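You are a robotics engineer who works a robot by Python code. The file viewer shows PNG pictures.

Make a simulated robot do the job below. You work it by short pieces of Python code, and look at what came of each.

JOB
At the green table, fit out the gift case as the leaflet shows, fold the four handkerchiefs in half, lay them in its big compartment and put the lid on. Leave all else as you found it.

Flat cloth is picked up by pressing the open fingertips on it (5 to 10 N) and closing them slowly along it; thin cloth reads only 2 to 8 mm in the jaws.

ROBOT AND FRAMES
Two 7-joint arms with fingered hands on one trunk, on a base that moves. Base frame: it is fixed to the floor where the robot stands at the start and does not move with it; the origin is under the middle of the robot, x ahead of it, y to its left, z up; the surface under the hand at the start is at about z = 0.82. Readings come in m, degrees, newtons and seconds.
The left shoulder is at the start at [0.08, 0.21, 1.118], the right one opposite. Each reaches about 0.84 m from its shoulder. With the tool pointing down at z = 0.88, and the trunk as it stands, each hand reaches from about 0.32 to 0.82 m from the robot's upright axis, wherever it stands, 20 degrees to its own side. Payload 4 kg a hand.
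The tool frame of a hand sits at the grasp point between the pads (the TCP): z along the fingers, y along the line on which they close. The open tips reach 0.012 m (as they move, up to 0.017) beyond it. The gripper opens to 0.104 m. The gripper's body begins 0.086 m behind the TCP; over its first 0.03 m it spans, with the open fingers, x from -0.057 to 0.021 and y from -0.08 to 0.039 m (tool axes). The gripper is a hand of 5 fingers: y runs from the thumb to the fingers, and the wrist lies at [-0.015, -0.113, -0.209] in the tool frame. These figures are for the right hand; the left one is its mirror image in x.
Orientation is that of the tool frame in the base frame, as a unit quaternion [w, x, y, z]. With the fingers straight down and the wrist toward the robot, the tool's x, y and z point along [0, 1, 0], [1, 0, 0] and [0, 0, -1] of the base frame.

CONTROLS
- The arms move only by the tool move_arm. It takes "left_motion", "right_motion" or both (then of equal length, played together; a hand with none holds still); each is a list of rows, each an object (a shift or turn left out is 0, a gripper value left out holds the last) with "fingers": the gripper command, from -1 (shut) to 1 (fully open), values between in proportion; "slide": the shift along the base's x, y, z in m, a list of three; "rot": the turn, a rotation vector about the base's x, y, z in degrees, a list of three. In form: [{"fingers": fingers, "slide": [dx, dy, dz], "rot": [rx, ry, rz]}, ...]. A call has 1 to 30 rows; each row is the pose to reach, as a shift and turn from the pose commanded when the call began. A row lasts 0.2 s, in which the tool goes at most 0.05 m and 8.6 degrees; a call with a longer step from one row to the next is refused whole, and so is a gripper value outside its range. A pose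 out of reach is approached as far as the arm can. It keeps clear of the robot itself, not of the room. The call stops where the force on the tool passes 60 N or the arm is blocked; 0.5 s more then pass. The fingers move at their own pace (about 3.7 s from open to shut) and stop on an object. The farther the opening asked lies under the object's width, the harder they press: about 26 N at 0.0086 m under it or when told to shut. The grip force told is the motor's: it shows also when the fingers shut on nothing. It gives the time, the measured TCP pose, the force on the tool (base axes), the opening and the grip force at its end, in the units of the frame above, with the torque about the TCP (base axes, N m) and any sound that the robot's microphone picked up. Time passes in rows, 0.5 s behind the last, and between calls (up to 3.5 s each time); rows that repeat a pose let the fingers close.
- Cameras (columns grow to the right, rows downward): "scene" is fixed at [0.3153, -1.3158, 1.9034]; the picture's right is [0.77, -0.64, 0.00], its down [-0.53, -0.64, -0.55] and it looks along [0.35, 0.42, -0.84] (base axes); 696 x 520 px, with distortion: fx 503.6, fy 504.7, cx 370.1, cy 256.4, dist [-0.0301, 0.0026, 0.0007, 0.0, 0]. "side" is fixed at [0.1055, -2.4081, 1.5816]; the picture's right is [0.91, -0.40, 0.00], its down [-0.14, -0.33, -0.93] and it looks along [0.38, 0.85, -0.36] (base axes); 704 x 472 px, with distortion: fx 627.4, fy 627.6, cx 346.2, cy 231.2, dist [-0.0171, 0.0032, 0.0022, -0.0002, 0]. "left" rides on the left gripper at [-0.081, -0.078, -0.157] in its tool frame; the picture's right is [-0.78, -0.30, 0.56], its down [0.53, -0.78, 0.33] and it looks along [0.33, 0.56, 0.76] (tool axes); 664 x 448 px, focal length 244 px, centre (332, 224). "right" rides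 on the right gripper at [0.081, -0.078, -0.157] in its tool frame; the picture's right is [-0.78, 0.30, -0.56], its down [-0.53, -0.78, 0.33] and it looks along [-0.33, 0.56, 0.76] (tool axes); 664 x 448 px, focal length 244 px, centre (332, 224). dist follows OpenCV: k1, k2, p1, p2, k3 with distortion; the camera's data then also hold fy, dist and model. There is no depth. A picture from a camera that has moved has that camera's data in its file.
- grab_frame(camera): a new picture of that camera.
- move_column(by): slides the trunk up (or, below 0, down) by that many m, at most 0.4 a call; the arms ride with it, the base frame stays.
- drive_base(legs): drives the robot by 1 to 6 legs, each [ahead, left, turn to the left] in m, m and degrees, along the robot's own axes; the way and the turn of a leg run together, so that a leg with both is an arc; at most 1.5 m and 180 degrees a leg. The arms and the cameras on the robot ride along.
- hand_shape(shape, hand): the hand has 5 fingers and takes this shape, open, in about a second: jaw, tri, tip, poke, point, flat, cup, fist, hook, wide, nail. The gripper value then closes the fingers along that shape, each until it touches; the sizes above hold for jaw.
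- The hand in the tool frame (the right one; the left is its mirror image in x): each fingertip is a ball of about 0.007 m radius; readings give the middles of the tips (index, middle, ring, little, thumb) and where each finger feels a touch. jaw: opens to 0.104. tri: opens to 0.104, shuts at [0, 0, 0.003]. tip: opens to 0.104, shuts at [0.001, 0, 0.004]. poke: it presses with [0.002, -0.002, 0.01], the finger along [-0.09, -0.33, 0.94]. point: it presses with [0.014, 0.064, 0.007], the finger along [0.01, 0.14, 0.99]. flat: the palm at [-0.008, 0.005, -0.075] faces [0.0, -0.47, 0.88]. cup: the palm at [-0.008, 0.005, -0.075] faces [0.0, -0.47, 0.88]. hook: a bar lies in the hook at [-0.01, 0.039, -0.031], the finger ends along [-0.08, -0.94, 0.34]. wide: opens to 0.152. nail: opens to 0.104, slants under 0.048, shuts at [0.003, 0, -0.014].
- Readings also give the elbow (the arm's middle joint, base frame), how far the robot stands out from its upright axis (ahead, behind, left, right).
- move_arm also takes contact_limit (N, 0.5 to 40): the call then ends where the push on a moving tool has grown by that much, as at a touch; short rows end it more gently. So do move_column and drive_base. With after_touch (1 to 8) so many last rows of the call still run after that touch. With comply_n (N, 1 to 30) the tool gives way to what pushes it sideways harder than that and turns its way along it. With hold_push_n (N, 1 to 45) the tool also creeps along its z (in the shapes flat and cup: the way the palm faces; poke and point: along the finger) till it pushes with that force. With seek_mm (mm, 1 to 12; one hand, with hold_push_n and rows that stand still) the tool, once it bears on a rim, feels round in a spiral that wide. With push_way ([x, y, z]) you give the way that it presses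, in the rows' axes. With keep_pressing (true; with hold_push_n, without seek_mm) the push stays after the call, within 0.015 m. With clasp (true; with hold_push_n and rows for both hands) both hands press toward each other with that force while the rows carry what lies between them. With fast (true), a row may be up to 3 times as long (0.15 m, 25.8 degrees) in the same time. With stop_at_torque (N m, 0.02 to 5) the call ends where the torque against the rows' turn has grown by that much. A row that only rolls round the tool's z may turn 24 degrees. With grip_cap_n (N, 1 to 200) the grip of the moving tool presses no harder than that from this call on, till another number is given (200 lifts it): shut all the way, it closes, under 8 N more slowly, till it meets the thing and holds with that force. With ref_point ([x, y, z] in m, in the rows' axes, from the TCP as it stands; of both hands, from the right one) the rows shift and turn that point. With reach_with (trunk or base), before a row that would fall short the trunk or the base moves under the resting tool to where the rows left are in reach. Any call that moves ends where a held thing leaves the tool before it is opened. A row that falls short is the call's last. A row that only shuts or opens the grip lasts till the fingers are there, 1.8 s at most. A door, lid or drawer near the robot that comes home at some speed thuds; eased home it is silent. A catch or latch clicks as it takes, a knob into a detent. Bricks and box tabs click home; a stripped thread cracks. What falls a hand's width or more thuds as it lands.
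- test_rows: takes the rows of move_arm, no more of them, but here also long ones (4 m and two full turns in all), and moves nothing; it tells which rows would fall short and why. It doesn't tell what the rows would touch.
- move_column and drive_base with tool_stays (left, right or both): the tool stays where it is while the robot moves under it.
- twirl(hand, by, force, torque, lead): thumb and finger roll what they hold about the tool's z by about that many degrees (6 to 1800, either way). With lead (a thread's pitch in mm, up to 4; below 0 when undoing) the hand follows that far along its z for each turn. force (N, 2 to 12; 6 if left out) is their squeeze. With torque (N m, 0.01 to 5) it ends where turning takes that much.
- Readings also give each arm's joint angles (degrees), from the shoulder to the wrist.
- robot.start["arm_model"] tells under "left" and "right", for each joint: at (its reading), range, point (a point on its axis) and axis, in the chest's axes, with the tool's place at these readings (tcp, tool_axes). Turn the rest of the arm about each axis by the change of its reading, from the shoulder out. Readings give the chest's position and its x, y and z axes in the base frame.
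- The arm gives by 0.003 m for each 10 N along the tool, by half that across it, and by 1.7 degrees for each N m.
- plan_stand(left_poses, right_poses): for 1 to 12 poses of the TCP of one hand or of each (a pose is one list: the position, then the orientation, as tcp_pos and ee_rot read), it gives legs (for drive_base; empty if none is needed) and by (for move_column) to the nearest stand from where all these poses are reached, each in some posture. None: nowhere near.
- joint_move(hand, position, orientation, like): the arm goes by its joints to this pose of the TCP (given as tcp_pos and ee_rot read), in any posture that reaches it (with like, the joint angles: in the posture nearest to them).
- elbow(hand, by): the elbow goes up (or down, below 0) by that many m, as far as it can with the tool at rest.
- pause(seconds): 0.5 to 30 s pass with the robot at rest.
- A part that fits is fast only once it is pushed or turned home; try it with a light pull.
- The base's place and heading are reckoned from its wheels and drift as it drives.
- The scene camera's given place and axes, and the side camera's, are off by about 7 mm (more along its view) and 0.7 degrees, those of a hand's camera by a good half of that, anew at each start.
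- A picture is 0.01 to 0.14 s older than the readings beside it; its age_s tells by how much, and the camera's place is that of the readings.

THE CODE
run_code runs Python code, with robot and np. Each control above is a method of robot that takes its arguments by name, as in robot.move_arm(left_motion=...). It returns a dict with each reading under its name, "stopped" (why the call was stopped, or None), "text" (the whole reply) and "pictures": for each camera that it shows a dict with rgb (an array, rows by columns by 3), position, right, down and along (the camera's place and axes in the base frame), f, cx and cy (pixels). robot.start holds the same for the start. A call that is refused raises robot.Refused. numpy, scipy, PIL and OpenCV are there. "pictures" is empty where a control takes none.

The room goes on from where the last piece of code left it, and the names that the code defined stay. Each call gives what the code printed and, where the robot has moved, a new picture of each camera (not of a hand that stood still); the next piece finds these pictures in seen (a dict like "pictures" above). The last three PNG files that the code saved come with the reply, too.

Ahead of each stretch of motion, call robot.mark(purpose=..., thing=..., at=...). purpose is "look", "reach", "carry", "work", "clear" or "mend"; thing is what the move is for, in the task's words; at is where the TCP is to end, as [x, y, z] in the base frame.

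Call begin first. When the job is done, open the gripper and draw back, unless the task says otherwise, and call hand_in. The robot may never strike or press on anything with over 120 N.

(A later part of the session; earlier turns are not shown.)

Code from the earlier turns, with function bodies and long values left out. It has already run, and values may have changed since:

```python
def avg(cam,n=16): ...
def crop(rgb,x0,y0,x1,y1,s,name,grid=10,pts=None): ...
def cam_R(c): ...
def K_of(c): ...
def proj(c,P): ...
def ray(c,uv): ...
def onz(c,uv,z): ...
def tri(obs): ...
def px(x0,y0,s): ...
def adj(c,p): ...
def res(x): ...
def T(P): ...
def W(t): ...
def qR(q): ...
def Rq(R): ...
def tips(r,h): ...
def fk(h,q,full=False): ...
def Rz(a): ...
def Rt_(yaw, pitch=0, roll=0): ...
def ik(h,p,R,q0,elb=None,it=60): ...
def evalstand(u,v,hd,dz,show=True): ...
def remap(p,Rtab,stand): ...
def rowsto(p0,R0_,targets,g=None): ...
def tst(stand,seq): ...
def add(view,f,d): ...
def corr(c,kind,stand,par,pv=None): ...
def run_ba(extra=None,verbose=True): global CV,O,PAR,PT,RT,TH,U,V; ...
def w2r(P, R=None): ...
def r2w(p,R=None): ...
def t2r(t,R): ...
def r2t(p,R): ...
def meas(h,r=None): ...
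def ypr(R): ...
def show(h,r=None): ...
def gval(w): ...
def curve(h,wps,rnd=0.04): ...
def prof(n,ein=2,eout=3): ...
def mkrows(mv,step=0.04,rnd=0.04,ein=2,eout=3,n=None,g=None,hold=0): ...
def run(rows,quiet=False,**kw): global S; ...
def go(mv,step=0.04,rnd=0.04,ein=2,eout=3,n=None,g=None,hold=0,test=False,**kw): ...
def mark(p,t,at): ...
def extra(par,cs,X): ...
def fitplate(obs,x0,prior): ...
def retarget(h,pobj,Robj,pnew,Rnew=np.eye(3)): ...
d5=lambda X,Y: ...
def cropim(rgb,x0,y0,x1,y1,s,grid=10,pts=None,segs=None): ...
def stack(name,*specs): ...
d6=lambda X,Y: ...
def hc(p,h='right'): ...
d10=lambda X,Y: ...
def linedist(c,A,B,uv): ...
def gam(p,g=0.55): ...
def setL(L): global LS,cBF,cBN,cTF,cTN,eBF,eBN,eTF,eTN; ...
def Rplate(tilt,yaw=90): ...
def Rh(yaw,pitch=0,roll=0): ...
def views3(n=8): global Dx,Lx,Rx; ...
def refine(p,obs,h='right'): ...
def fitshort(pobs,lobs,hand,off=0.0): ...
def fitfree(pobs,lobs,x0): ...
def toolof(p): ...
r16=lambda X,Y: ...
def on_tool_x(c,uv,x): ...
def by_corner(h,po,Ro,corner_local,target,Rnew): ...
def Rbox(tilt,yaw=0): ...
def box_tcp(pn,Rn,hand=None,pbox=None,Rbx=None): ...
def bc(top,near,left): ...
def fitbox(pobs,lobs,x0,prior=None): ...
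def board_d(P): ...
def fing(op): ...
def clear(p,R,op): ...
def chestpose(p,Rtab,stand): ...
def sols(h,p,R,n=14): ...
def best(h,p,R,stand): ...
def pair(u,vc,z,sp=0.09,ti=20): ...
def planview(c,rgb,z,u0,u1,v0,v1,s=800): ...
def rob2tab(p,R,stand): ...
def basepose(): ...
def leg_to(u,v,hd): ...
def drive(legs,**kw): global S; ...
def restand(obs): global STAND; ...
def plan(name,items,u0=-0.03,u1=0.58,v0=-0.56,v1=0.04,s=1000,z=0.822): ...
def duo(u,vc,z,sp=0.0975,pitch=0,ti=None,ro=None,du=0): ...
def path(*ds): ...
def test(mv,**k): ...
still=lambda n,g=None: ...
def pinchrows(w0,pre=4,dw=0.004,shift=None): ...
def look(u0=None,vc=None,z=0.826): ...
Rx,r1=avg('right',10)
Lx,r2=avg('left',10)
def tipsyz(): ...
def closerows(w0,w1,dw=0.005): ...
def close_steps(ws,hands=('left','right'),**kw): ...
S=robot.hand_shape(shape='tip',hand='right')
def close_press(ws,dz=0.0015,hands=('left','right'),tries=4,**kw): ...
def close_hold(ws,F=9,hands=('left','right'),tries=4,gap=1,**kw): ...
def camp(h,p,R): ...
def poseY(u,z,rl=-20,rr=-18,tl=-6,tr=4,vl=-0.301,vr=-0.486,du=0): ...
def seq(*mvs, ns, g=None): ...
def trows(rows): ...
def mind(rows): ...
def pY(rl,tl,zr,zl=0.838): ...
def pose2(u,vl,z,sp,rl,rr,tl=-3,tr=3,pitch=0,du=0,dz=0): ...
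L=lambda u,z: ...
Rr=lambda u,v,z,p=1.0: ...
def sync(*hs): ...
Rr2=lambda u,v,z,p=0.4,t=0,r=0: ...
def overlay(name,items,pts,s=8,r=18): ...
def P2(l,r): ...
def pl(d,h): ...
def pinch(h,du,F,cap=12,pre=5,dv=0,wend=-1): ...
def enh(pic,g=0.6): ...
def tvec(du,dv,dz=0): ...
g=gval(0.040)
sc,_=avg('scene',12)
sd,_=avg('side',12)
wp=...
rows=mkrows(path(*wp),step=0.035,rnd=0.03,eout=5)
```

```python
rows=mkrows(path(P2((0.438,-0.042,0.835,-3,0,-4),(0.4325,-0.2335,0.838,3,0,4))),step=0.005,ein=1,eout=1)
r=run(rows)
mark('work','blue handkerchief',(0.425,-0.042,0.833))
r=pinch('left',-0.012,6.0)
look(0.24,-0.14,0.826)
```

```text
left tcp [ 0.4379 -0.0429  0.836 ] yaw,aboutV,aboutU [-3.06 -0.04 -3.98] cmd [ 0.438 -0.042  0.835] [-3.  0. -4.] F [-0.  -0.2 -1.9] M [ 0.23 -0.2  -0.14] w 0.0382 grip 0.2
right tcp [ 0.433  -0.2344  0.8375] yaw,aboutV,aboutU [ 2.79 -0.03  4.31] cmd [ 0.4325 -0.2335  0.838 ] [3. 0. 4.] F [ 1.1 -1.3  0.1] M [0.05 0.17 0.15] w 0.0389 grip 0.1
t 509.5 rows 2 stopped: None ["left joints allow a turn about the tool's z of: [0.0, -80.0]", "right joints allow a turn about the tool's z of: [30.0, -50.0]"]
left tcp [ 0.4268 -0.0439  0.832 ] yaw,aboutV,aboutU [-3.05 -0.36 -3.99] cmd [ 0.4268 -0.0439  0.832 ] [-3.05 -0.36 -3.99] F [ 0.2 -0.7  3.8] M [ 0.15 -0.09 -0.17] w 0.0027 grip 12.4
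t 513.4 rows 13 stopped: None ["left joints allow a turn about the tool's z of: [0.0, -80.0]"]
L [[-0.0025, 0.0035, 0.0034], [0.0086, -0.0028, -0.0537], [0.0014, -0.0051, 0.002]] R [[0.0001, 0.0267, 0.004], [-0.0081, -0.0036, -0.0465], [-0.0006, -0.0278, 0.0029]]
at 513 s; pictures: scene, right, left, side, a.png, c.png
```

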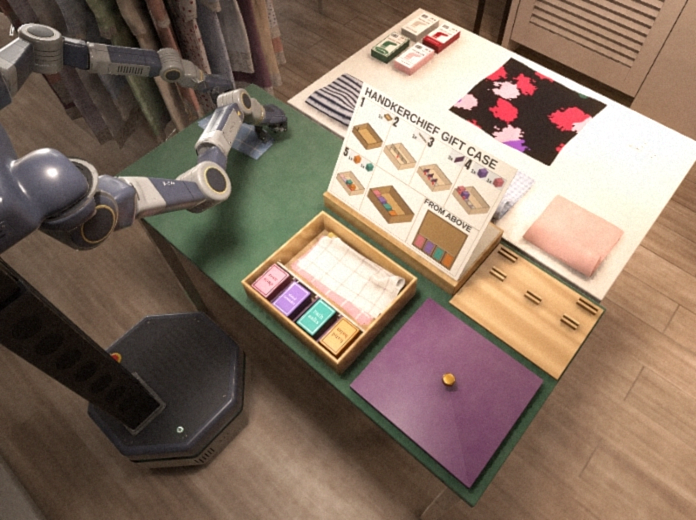

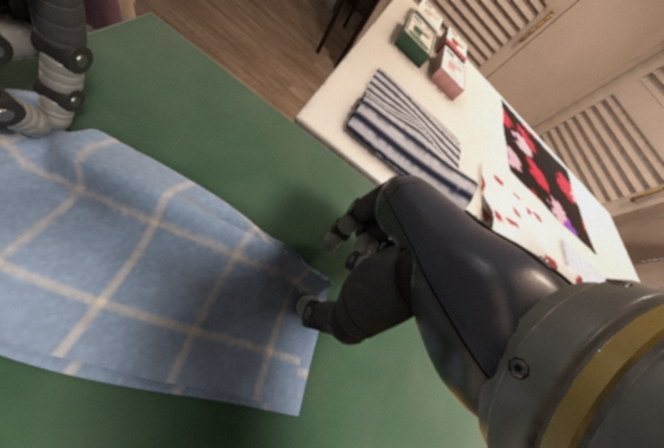

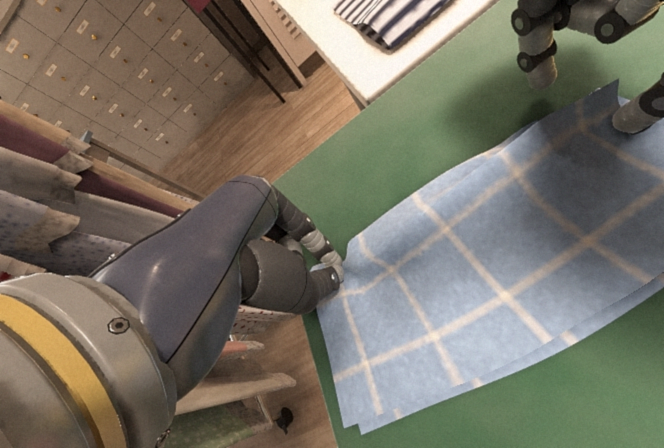

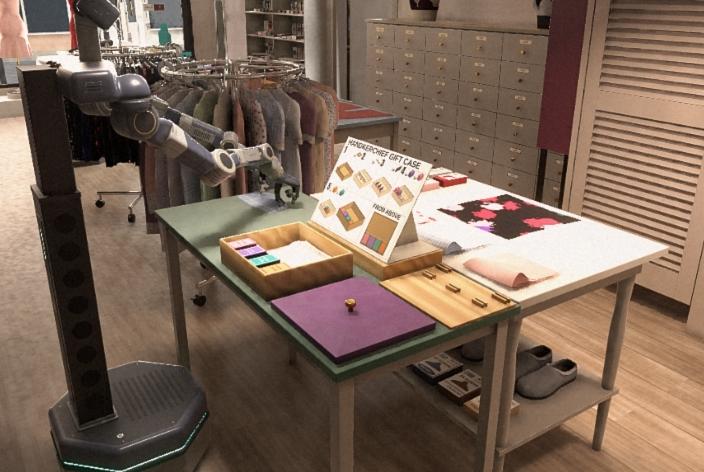

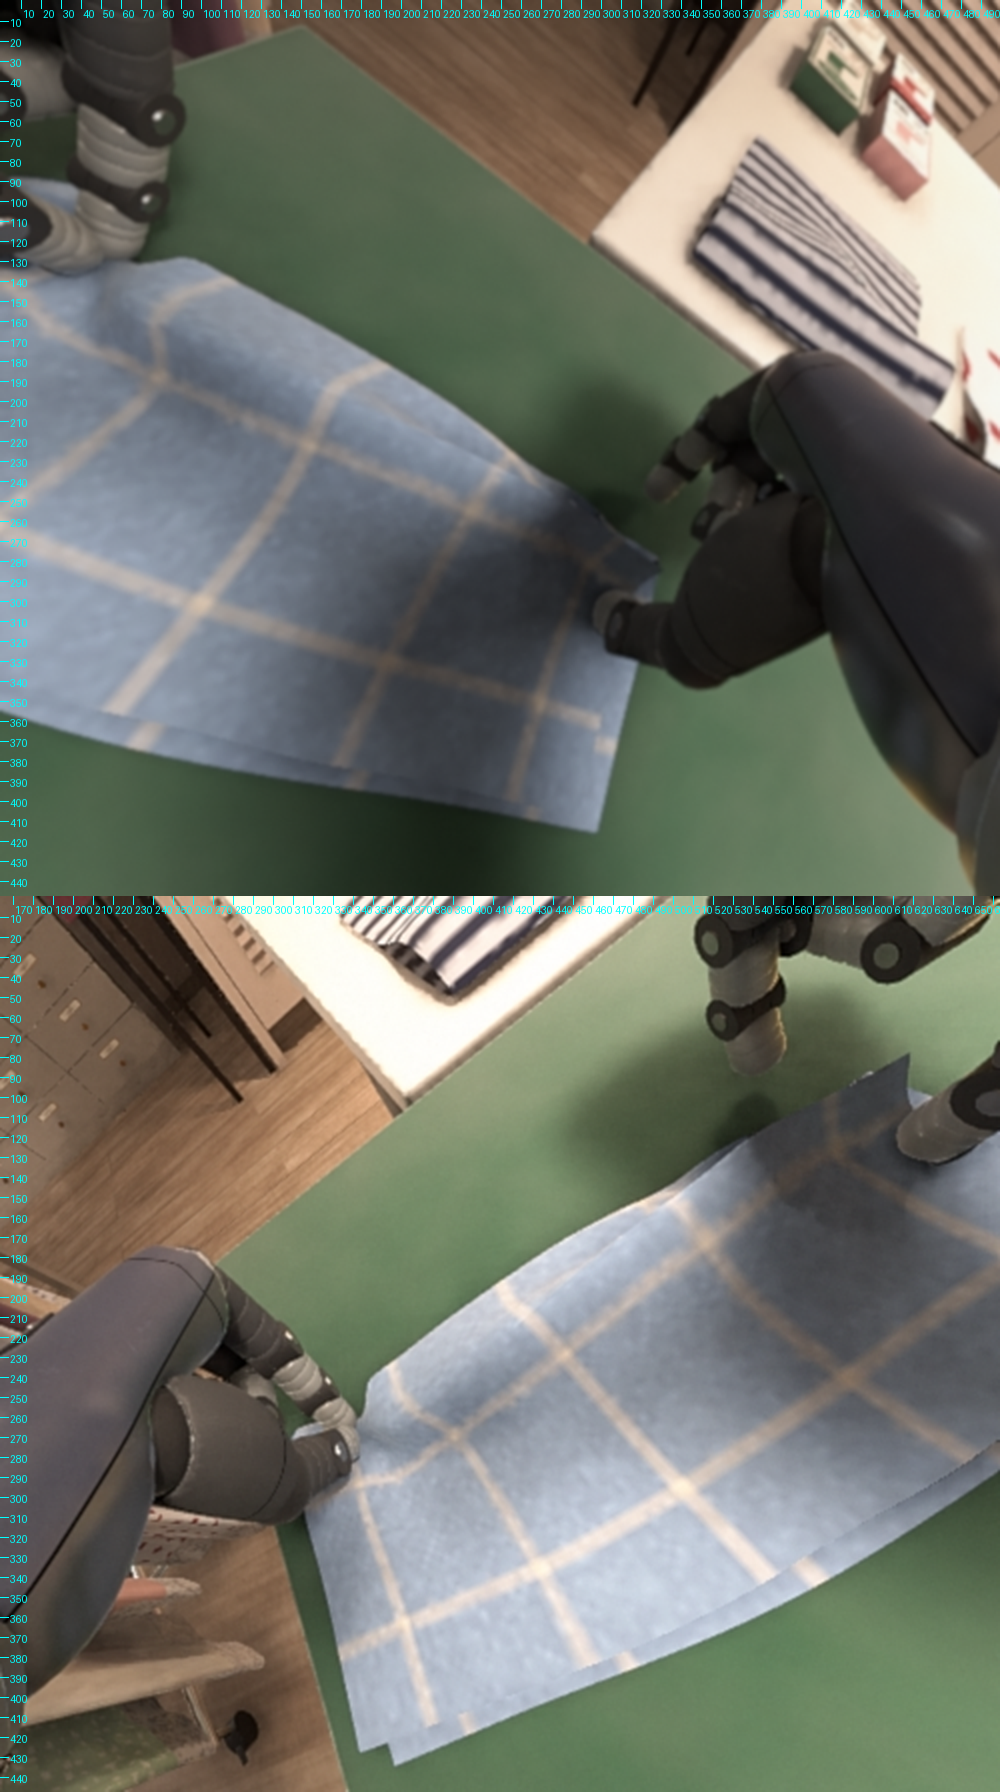

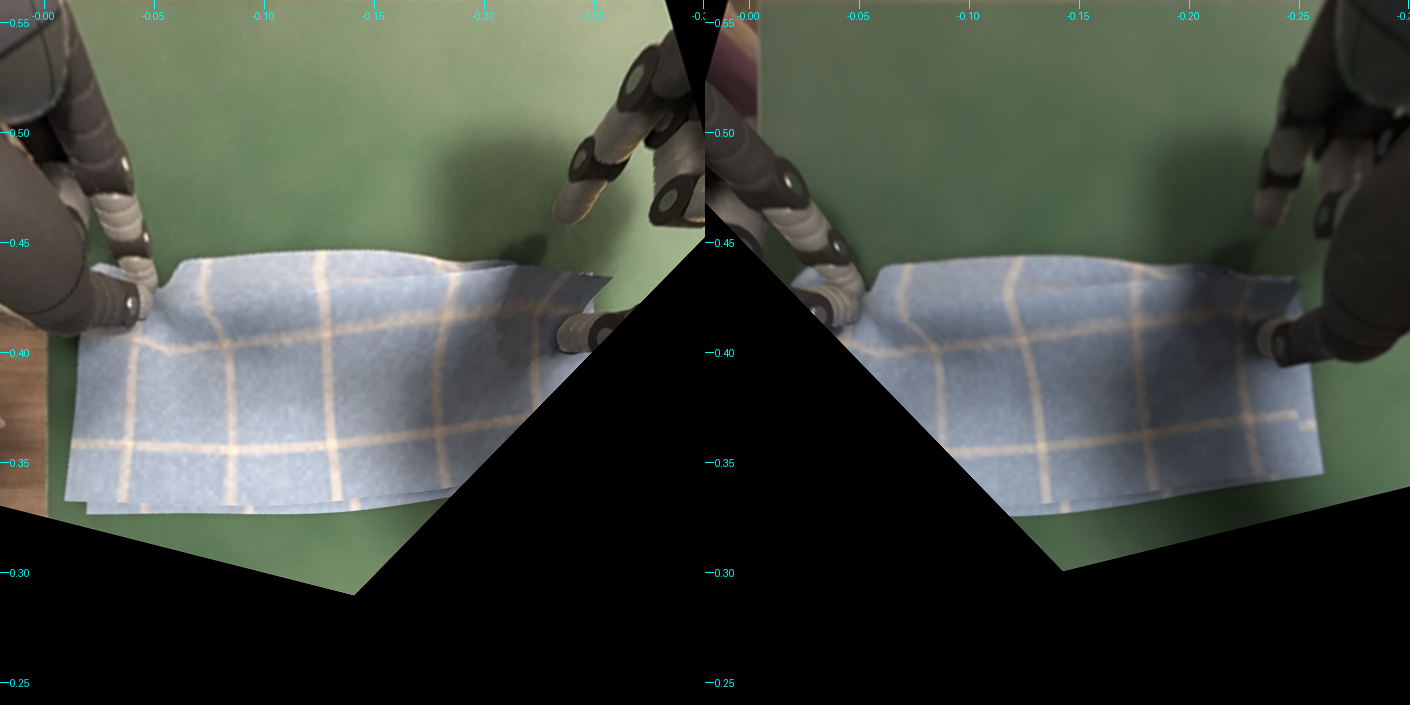

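```python
stack('a.png',(enh(Lx,0.8),290,215,400,315,11))
stack('b.png',(enh(Rx,0.7),0,60,130,190,9))
```

```text
at 513 s; pictures: a.png, b.png
```

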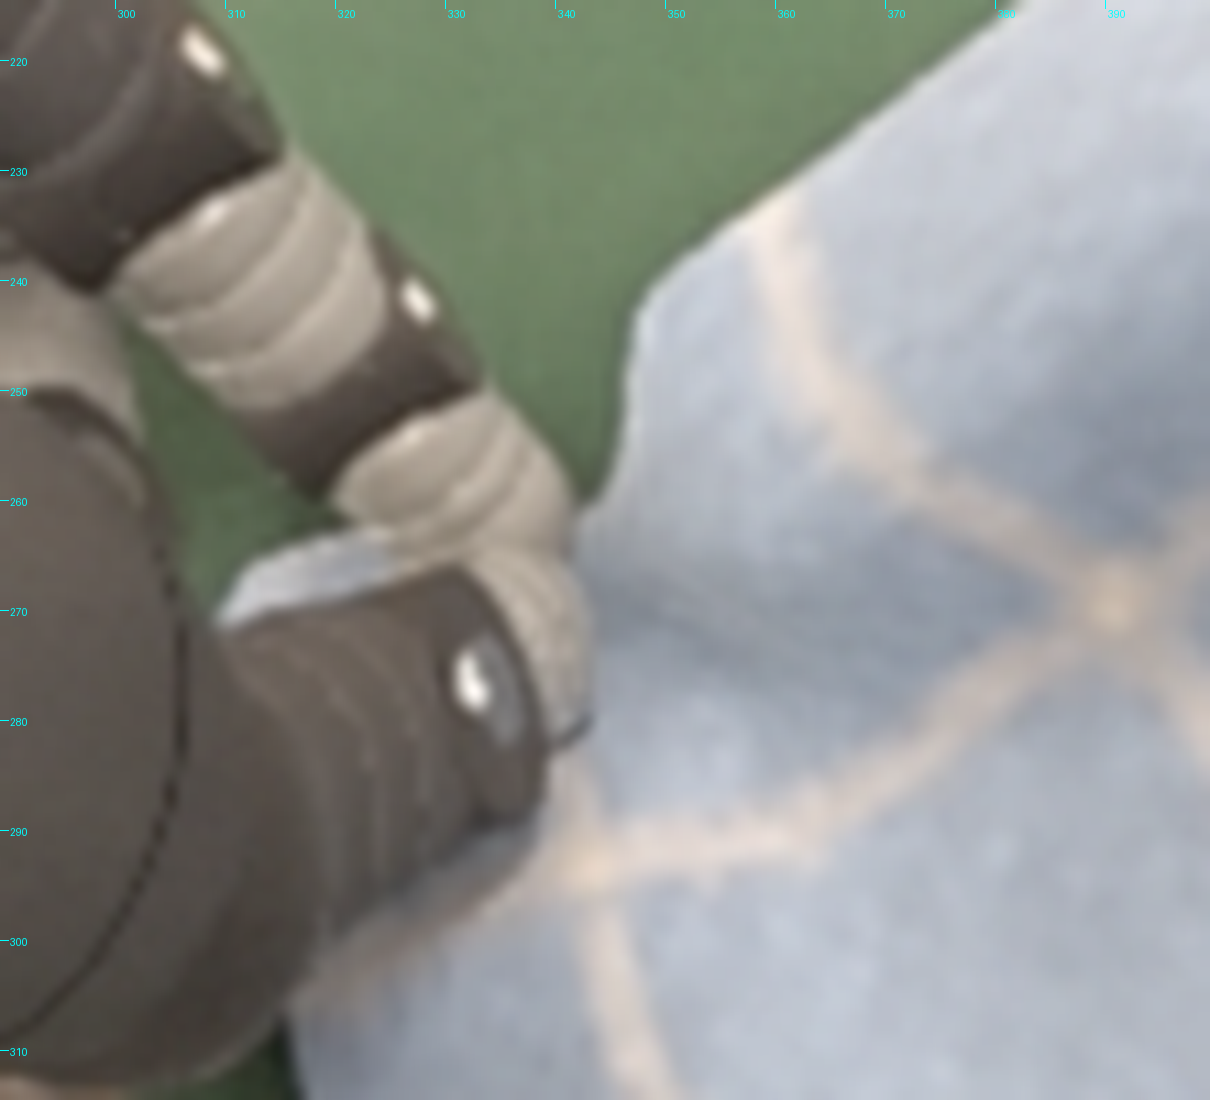

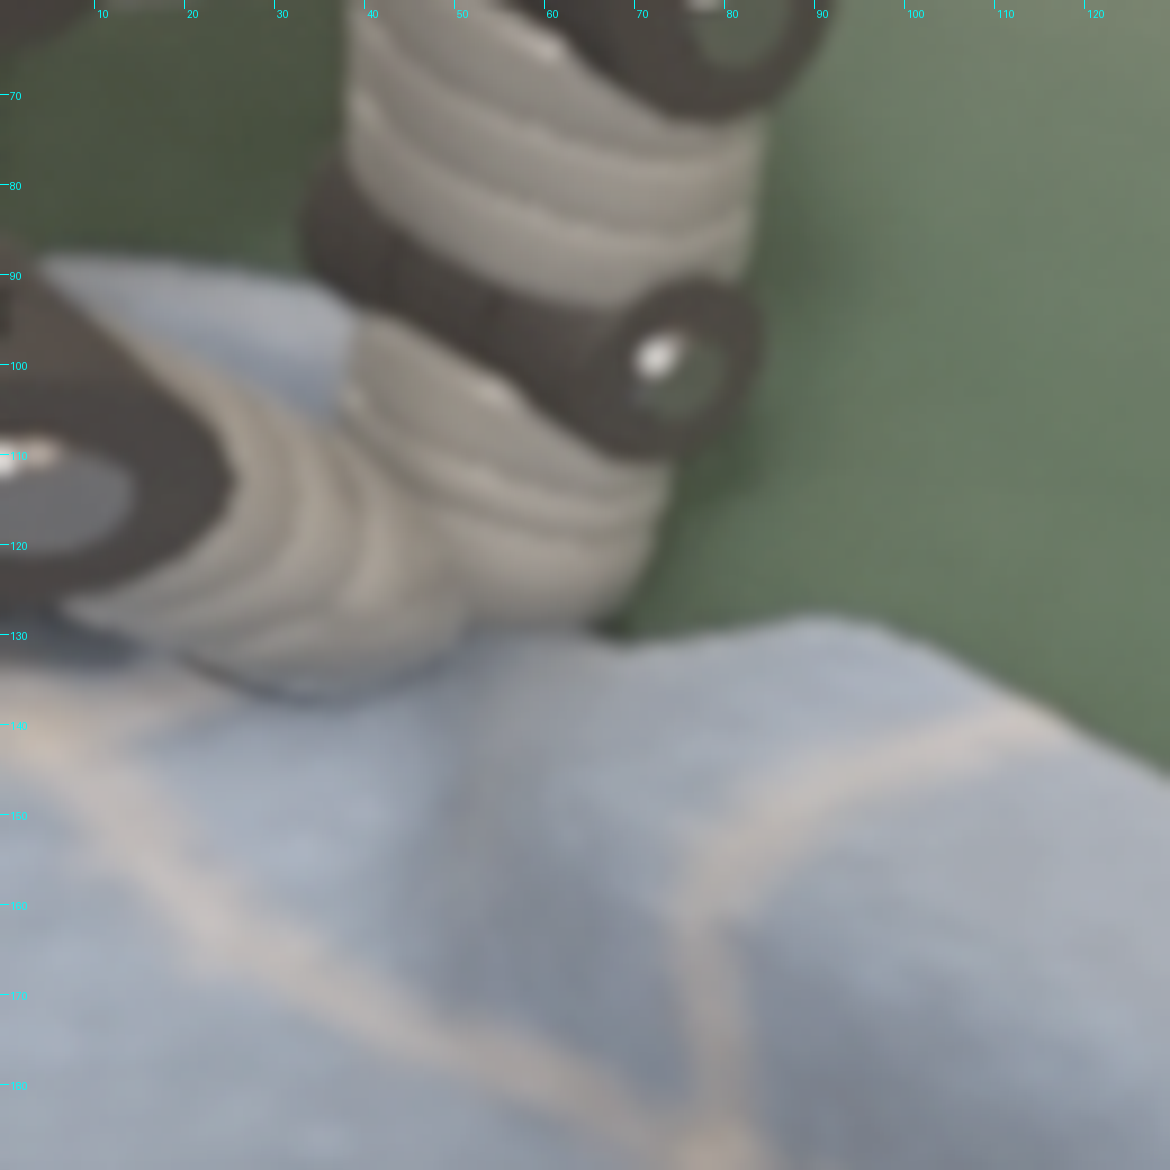

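```python
mark('mend','blue handkerchief',(0.424,-0.044,0.833))
d=tvec(-0.002,0.0)
ws=[0.008,0.014,0.02,0.026,0.032,0.036]
rows=[{'slide':[0,0,0]}]*2+[{'slide':list(map(float,d*(i+1)/len(ws))),'fingers':gval(w)} for i,w in enumerate(ws)]
r=run({'left_motion':rows},hold_push_n=3.5); sync('left'); tipsyz()
look(0.24,-0.14,0.826)
```

```text
left tcp [ 0.4254 -0.0435  0.833 ] yaw,aboutV,aboutU [-2.97 -0.21 -3.83] cmd [ 0.4254 -0.0435  0.833 ] [-2.97 -0.21 -3.83] F [ 2.  -0.7  3.3] M [ 0.27  0.16 -0.16] w 0.04 grip 0.0
t 516.1 rows 8 stopped: None ["left joints allow a turn about the tool's z of: [0.0, -80.0]"]
L [[-0.0001, 0.025, 0.0045], [0.0082, -0.0042, -0.0471], [0.0003, -0.0318, 0.0028]] R [[0.0001, 0.0267, 0.004], [-0.0081, -0.0036, -0.0465], [-0.0006, -0.0278, 0.0029]]
at 516 s; pictures: scene, left, side, a.png, c.png
```

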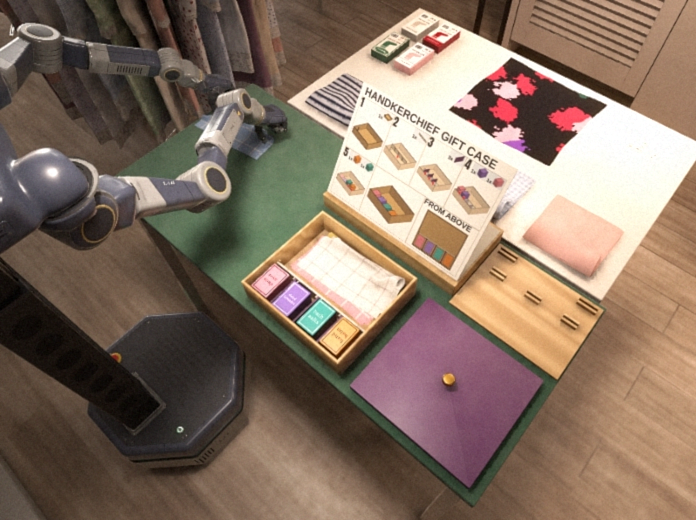

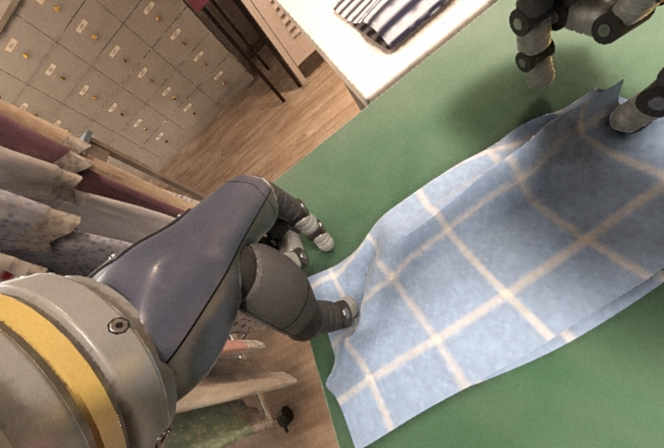

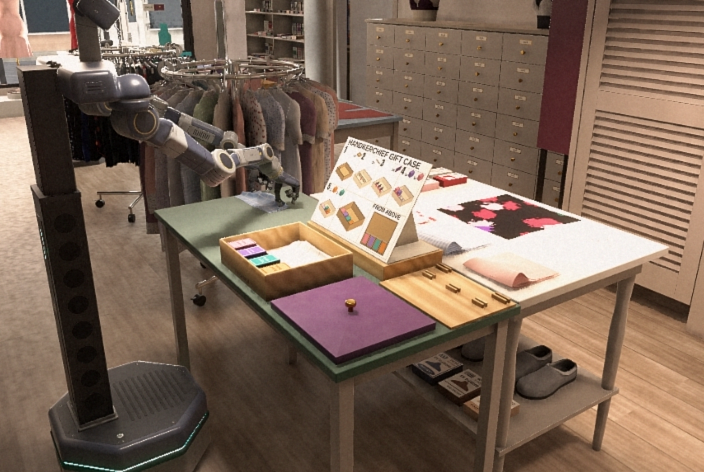

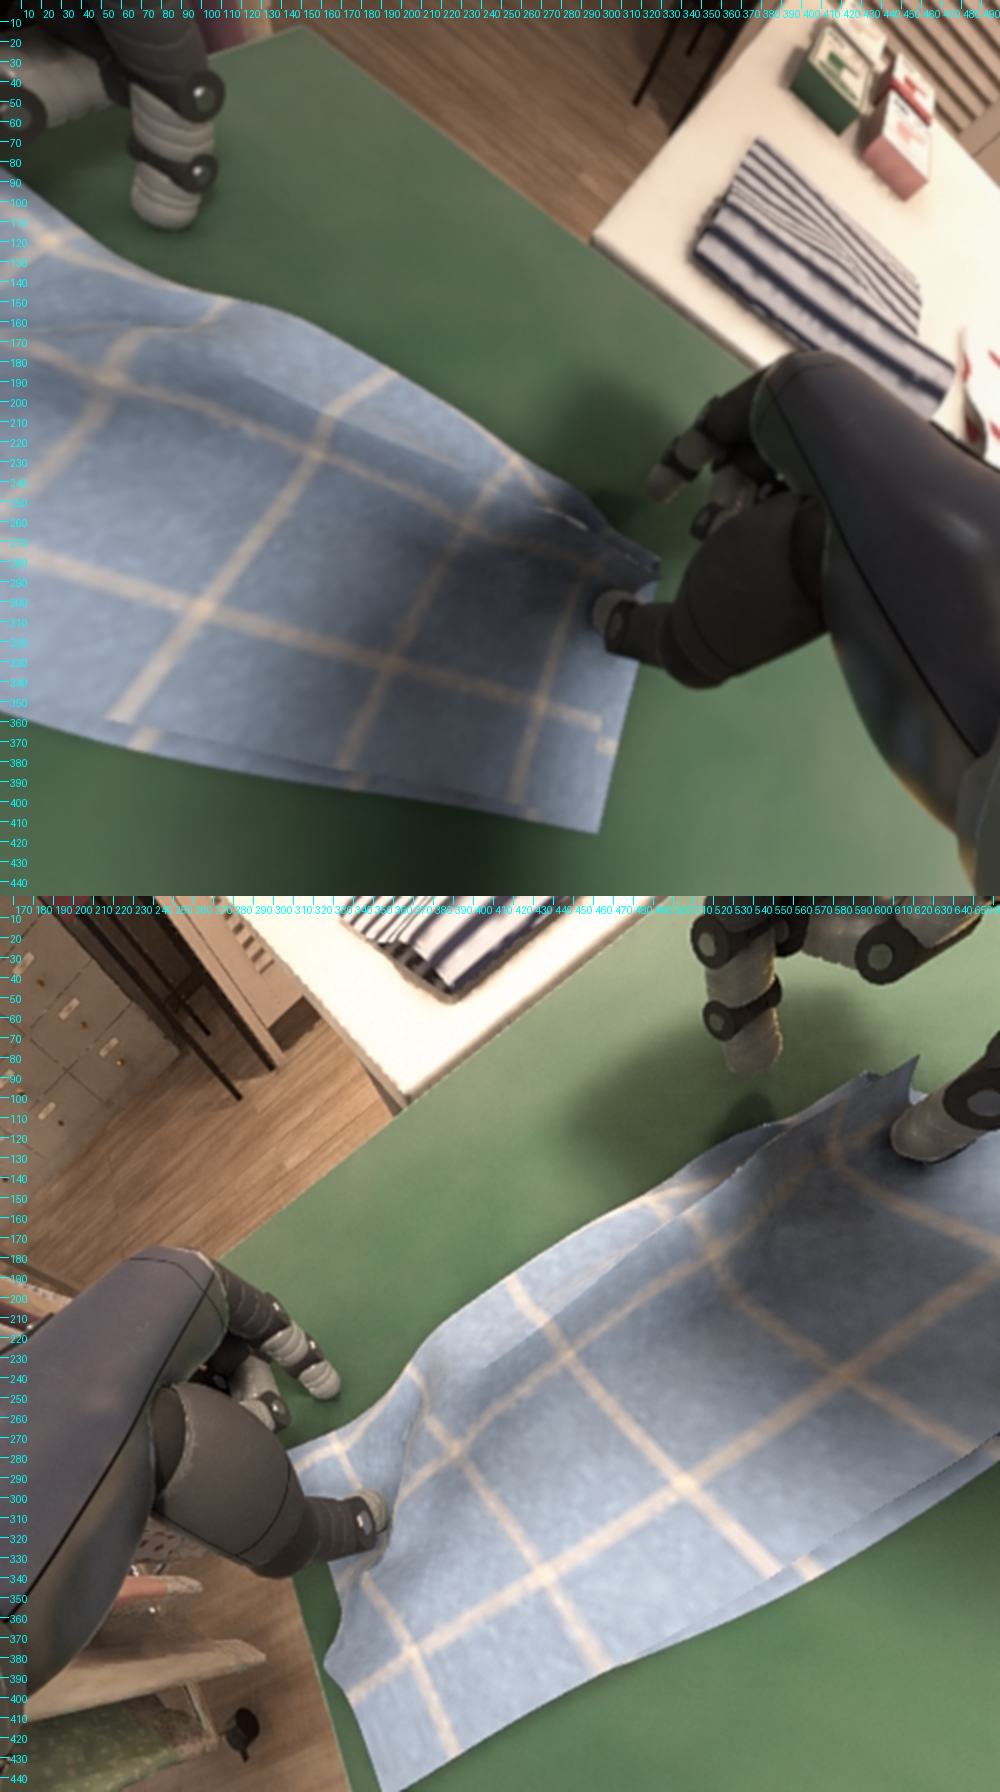

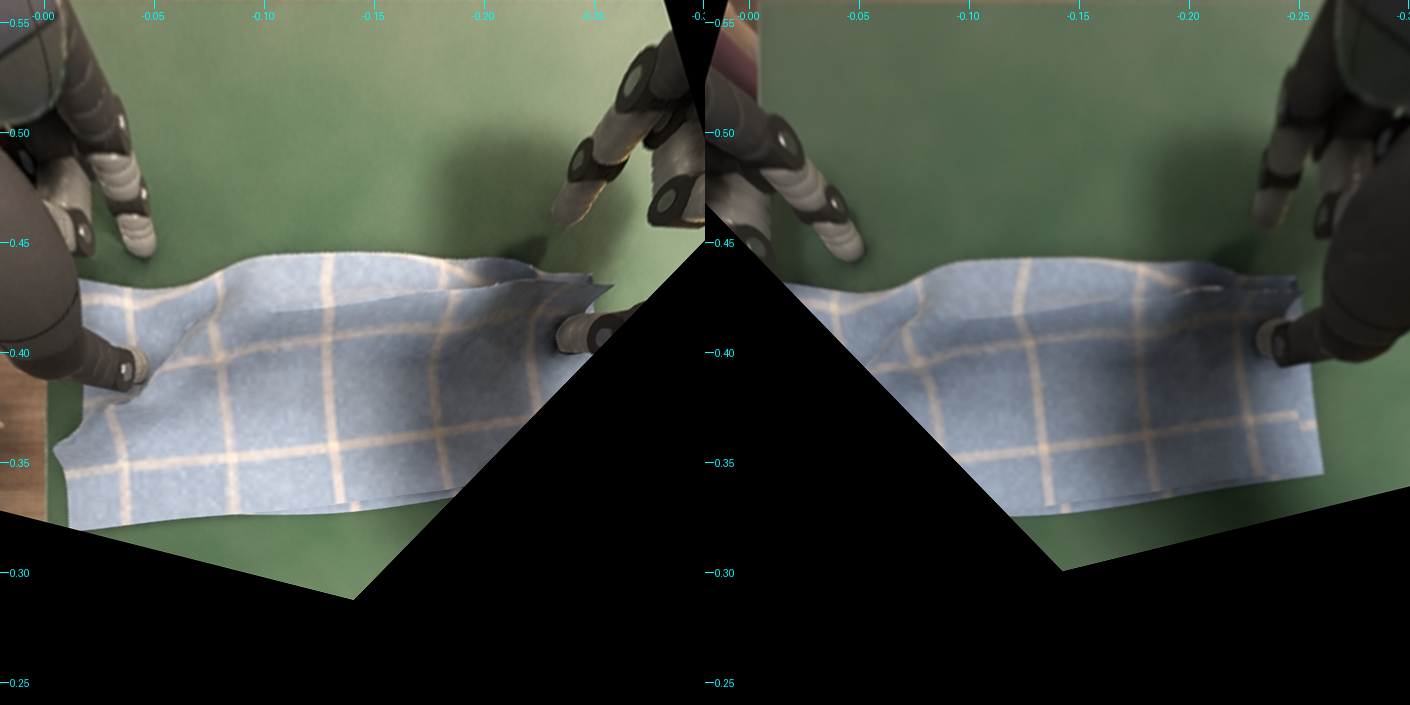

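```python
rows=seq(P2((0.423,-0.043,0.847,-3,0,-4),None),P2((0.411,-0.040,0.847,-3,0,-4),None),P2((0.4095,-0.039,0.835,-3,0,-4),None),ns=[1,1,2],g=gval(0.047))
r=run(rows); tipsyz()
b=S['left_contact_force'][2]; print(b)
look(0.24,-0.14,0.826)
```

```text
left tcp [ 0.4076 -0.0391  0.8332] yaw,aboutV,aboutU [-3.07  0.21 -4.05] cmd [ 0.4095 -0.039   0.835 ] [-3.  0. -4.] F [-0.2 -0.6  2.8] M [ 0.28  0.16 -0.06] w 0.0468 grip 0.0
t 517.4 rows 4 stopped: None ["left joints allow a turn about the tool's z of: [0.0, -90.0]"]
L [[-0.0001, 0.0302, 0.0042], [0.0089, -0.0038, -0.047], [0.0001, -0.0312, 0.0028]] R [[0.0001, 0.0267, 0.004], [-0.0081, -0.0036, -0.0465], [-0.0006, -0.0278, 0.0029]]
2.8
at 517 s; pictures: scene, left, side, a.png, c.png
```

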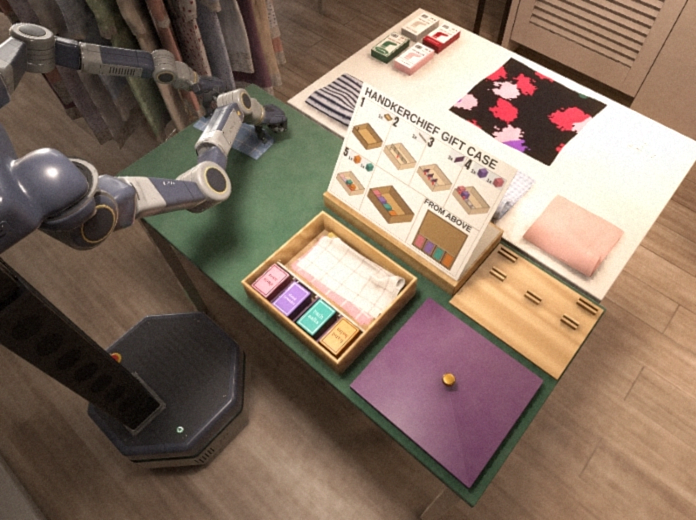

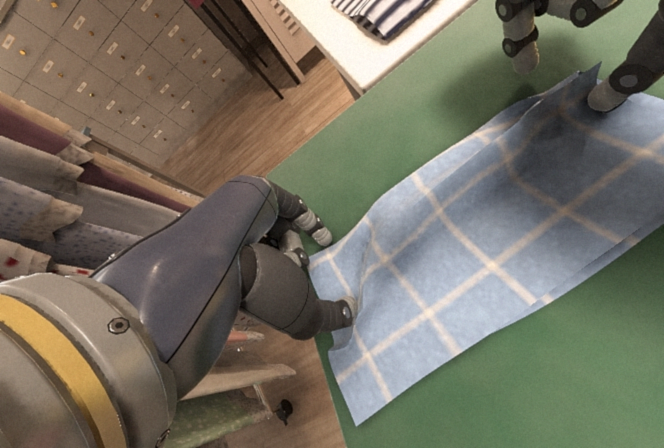

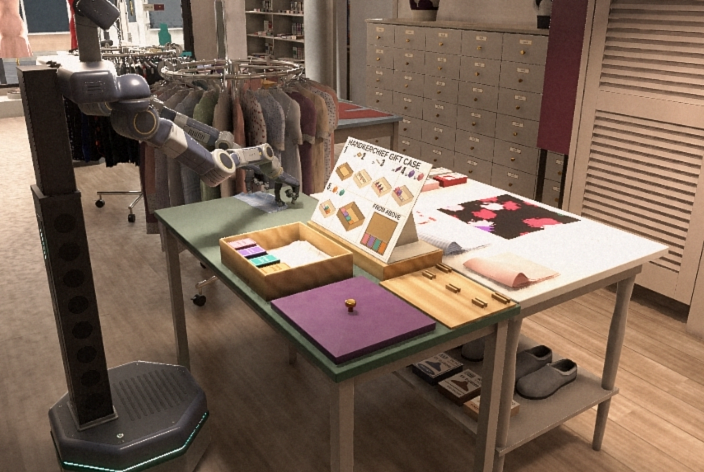

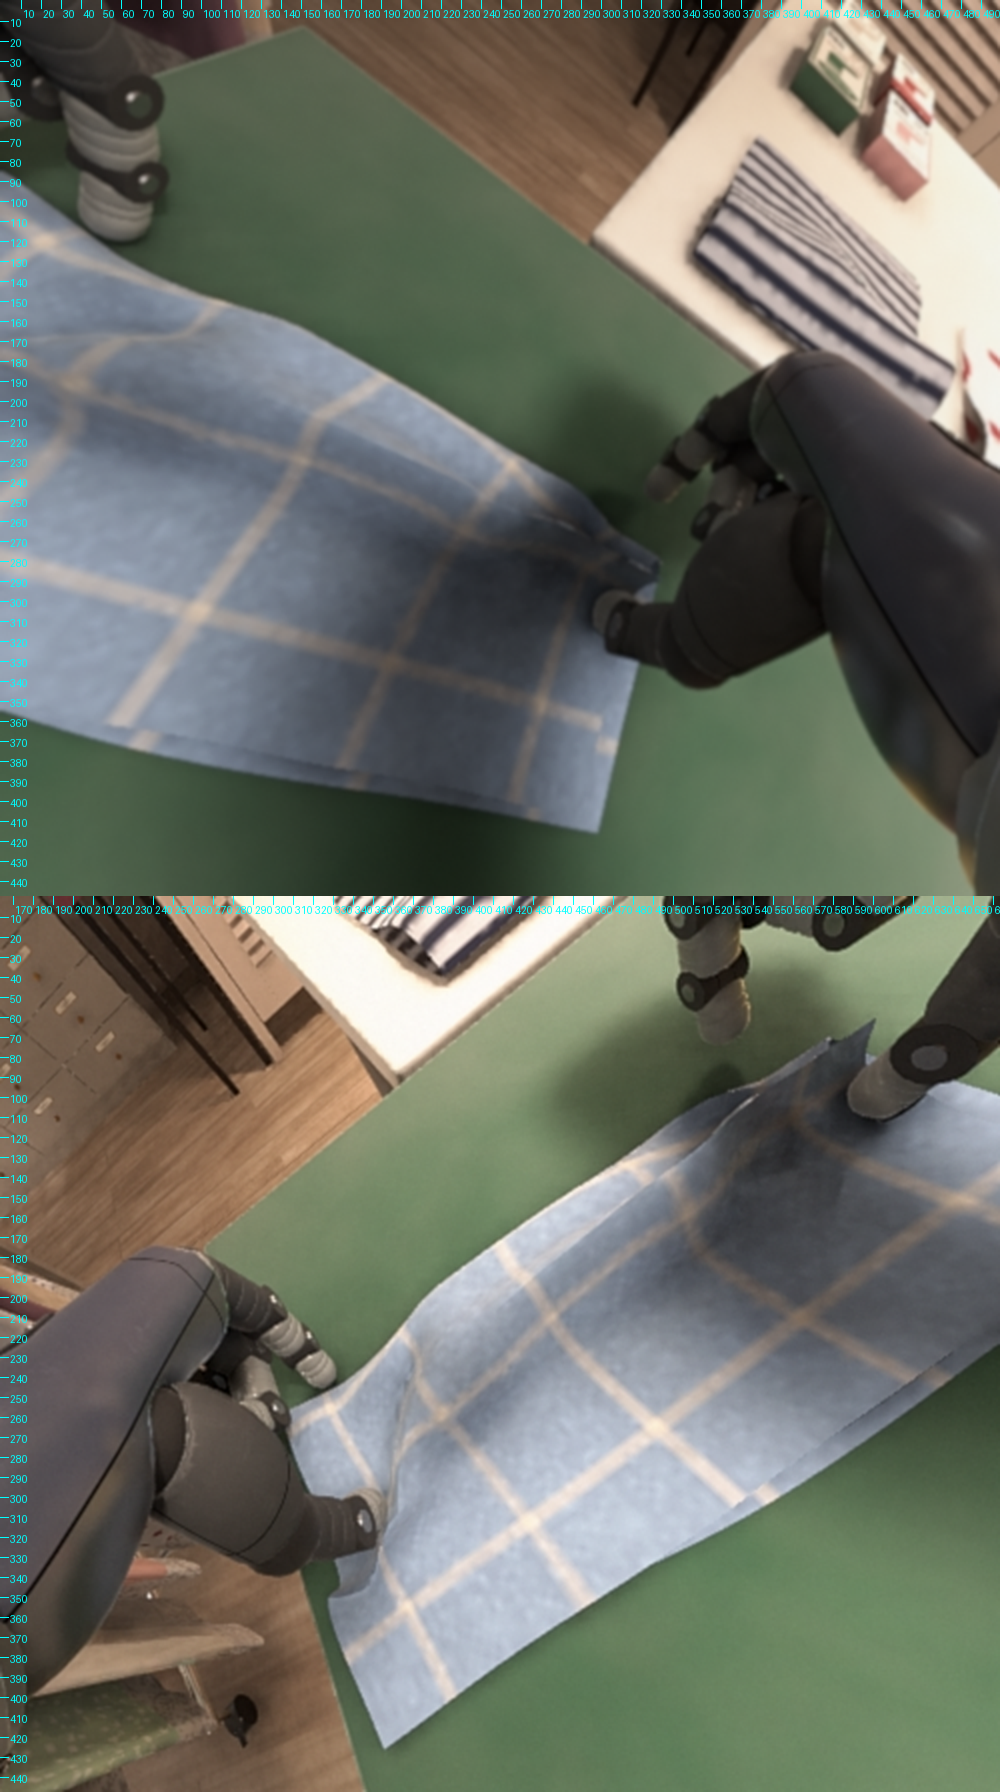

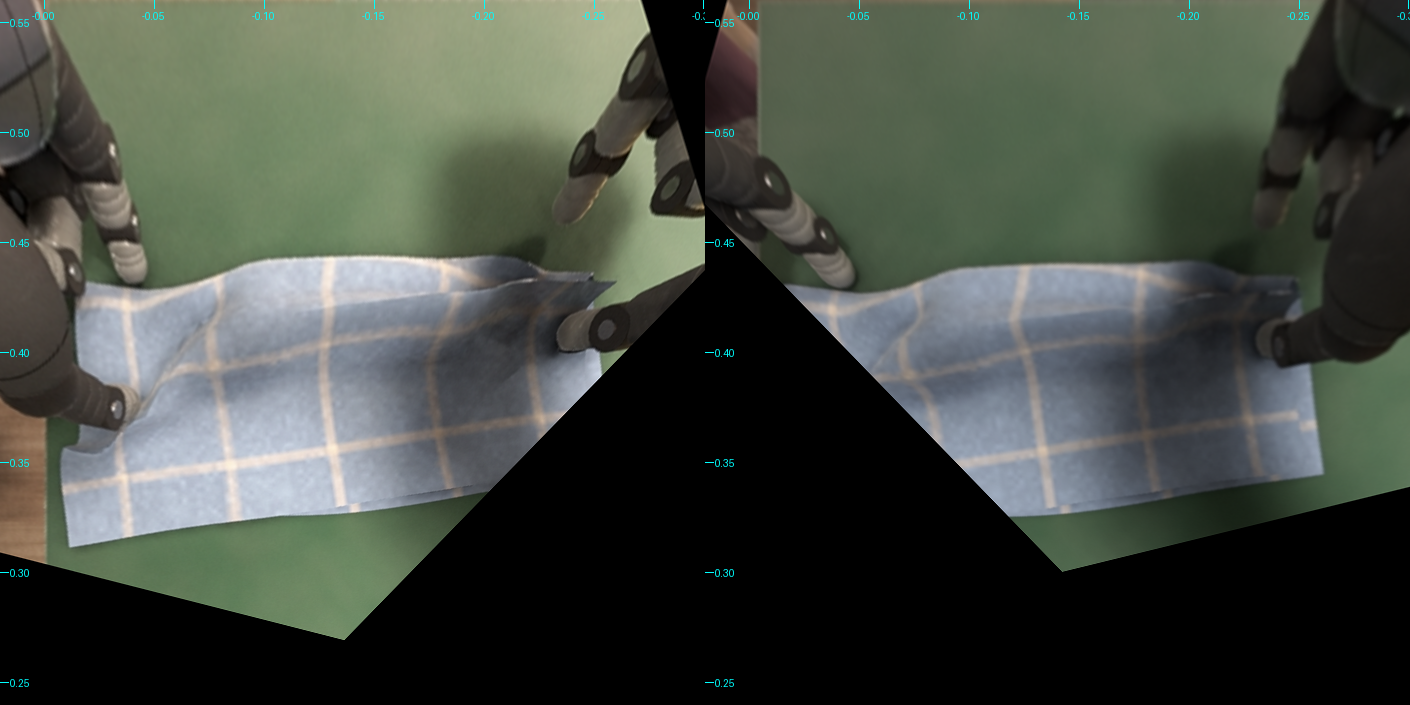

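```python
mark('work','blue handkerchief',(0.419,-0.040,0.832))
r=pinch('left',0.011,6.5,pre=3)
look(0.24,-0.14,0.826)
```

```text
left tcp [ 0.4175 -0.0401  0.8321] yaw,aboutV,aboutU [-3.15  0.21 -4.21] cmd [ 0.4175 -0.0401  0.8321] [-3.15  0.21 -4.21] F [-3.5 -0.7  8.2] M [ 0.03  0.08 -0.22] w 0.0118 grip 11.9
t 520.3 rows 13 stopped: None ["left joints allow a turn about the tool's z of: [0.0, -90.0]"]
L [[-0.0016, 0.0064, 0.0027], [0.0079, -0.0038, -0.0587], [-0.0014, -0.0108, 0.0009]] R [[0.0001, 0.0267, 0.004], [-0.0081, -0.0036, -0.0465], [-0.0006, -0.0278, 0.0029]]
at 520 s; pictures: scene, left, side, a.png, c.png
```

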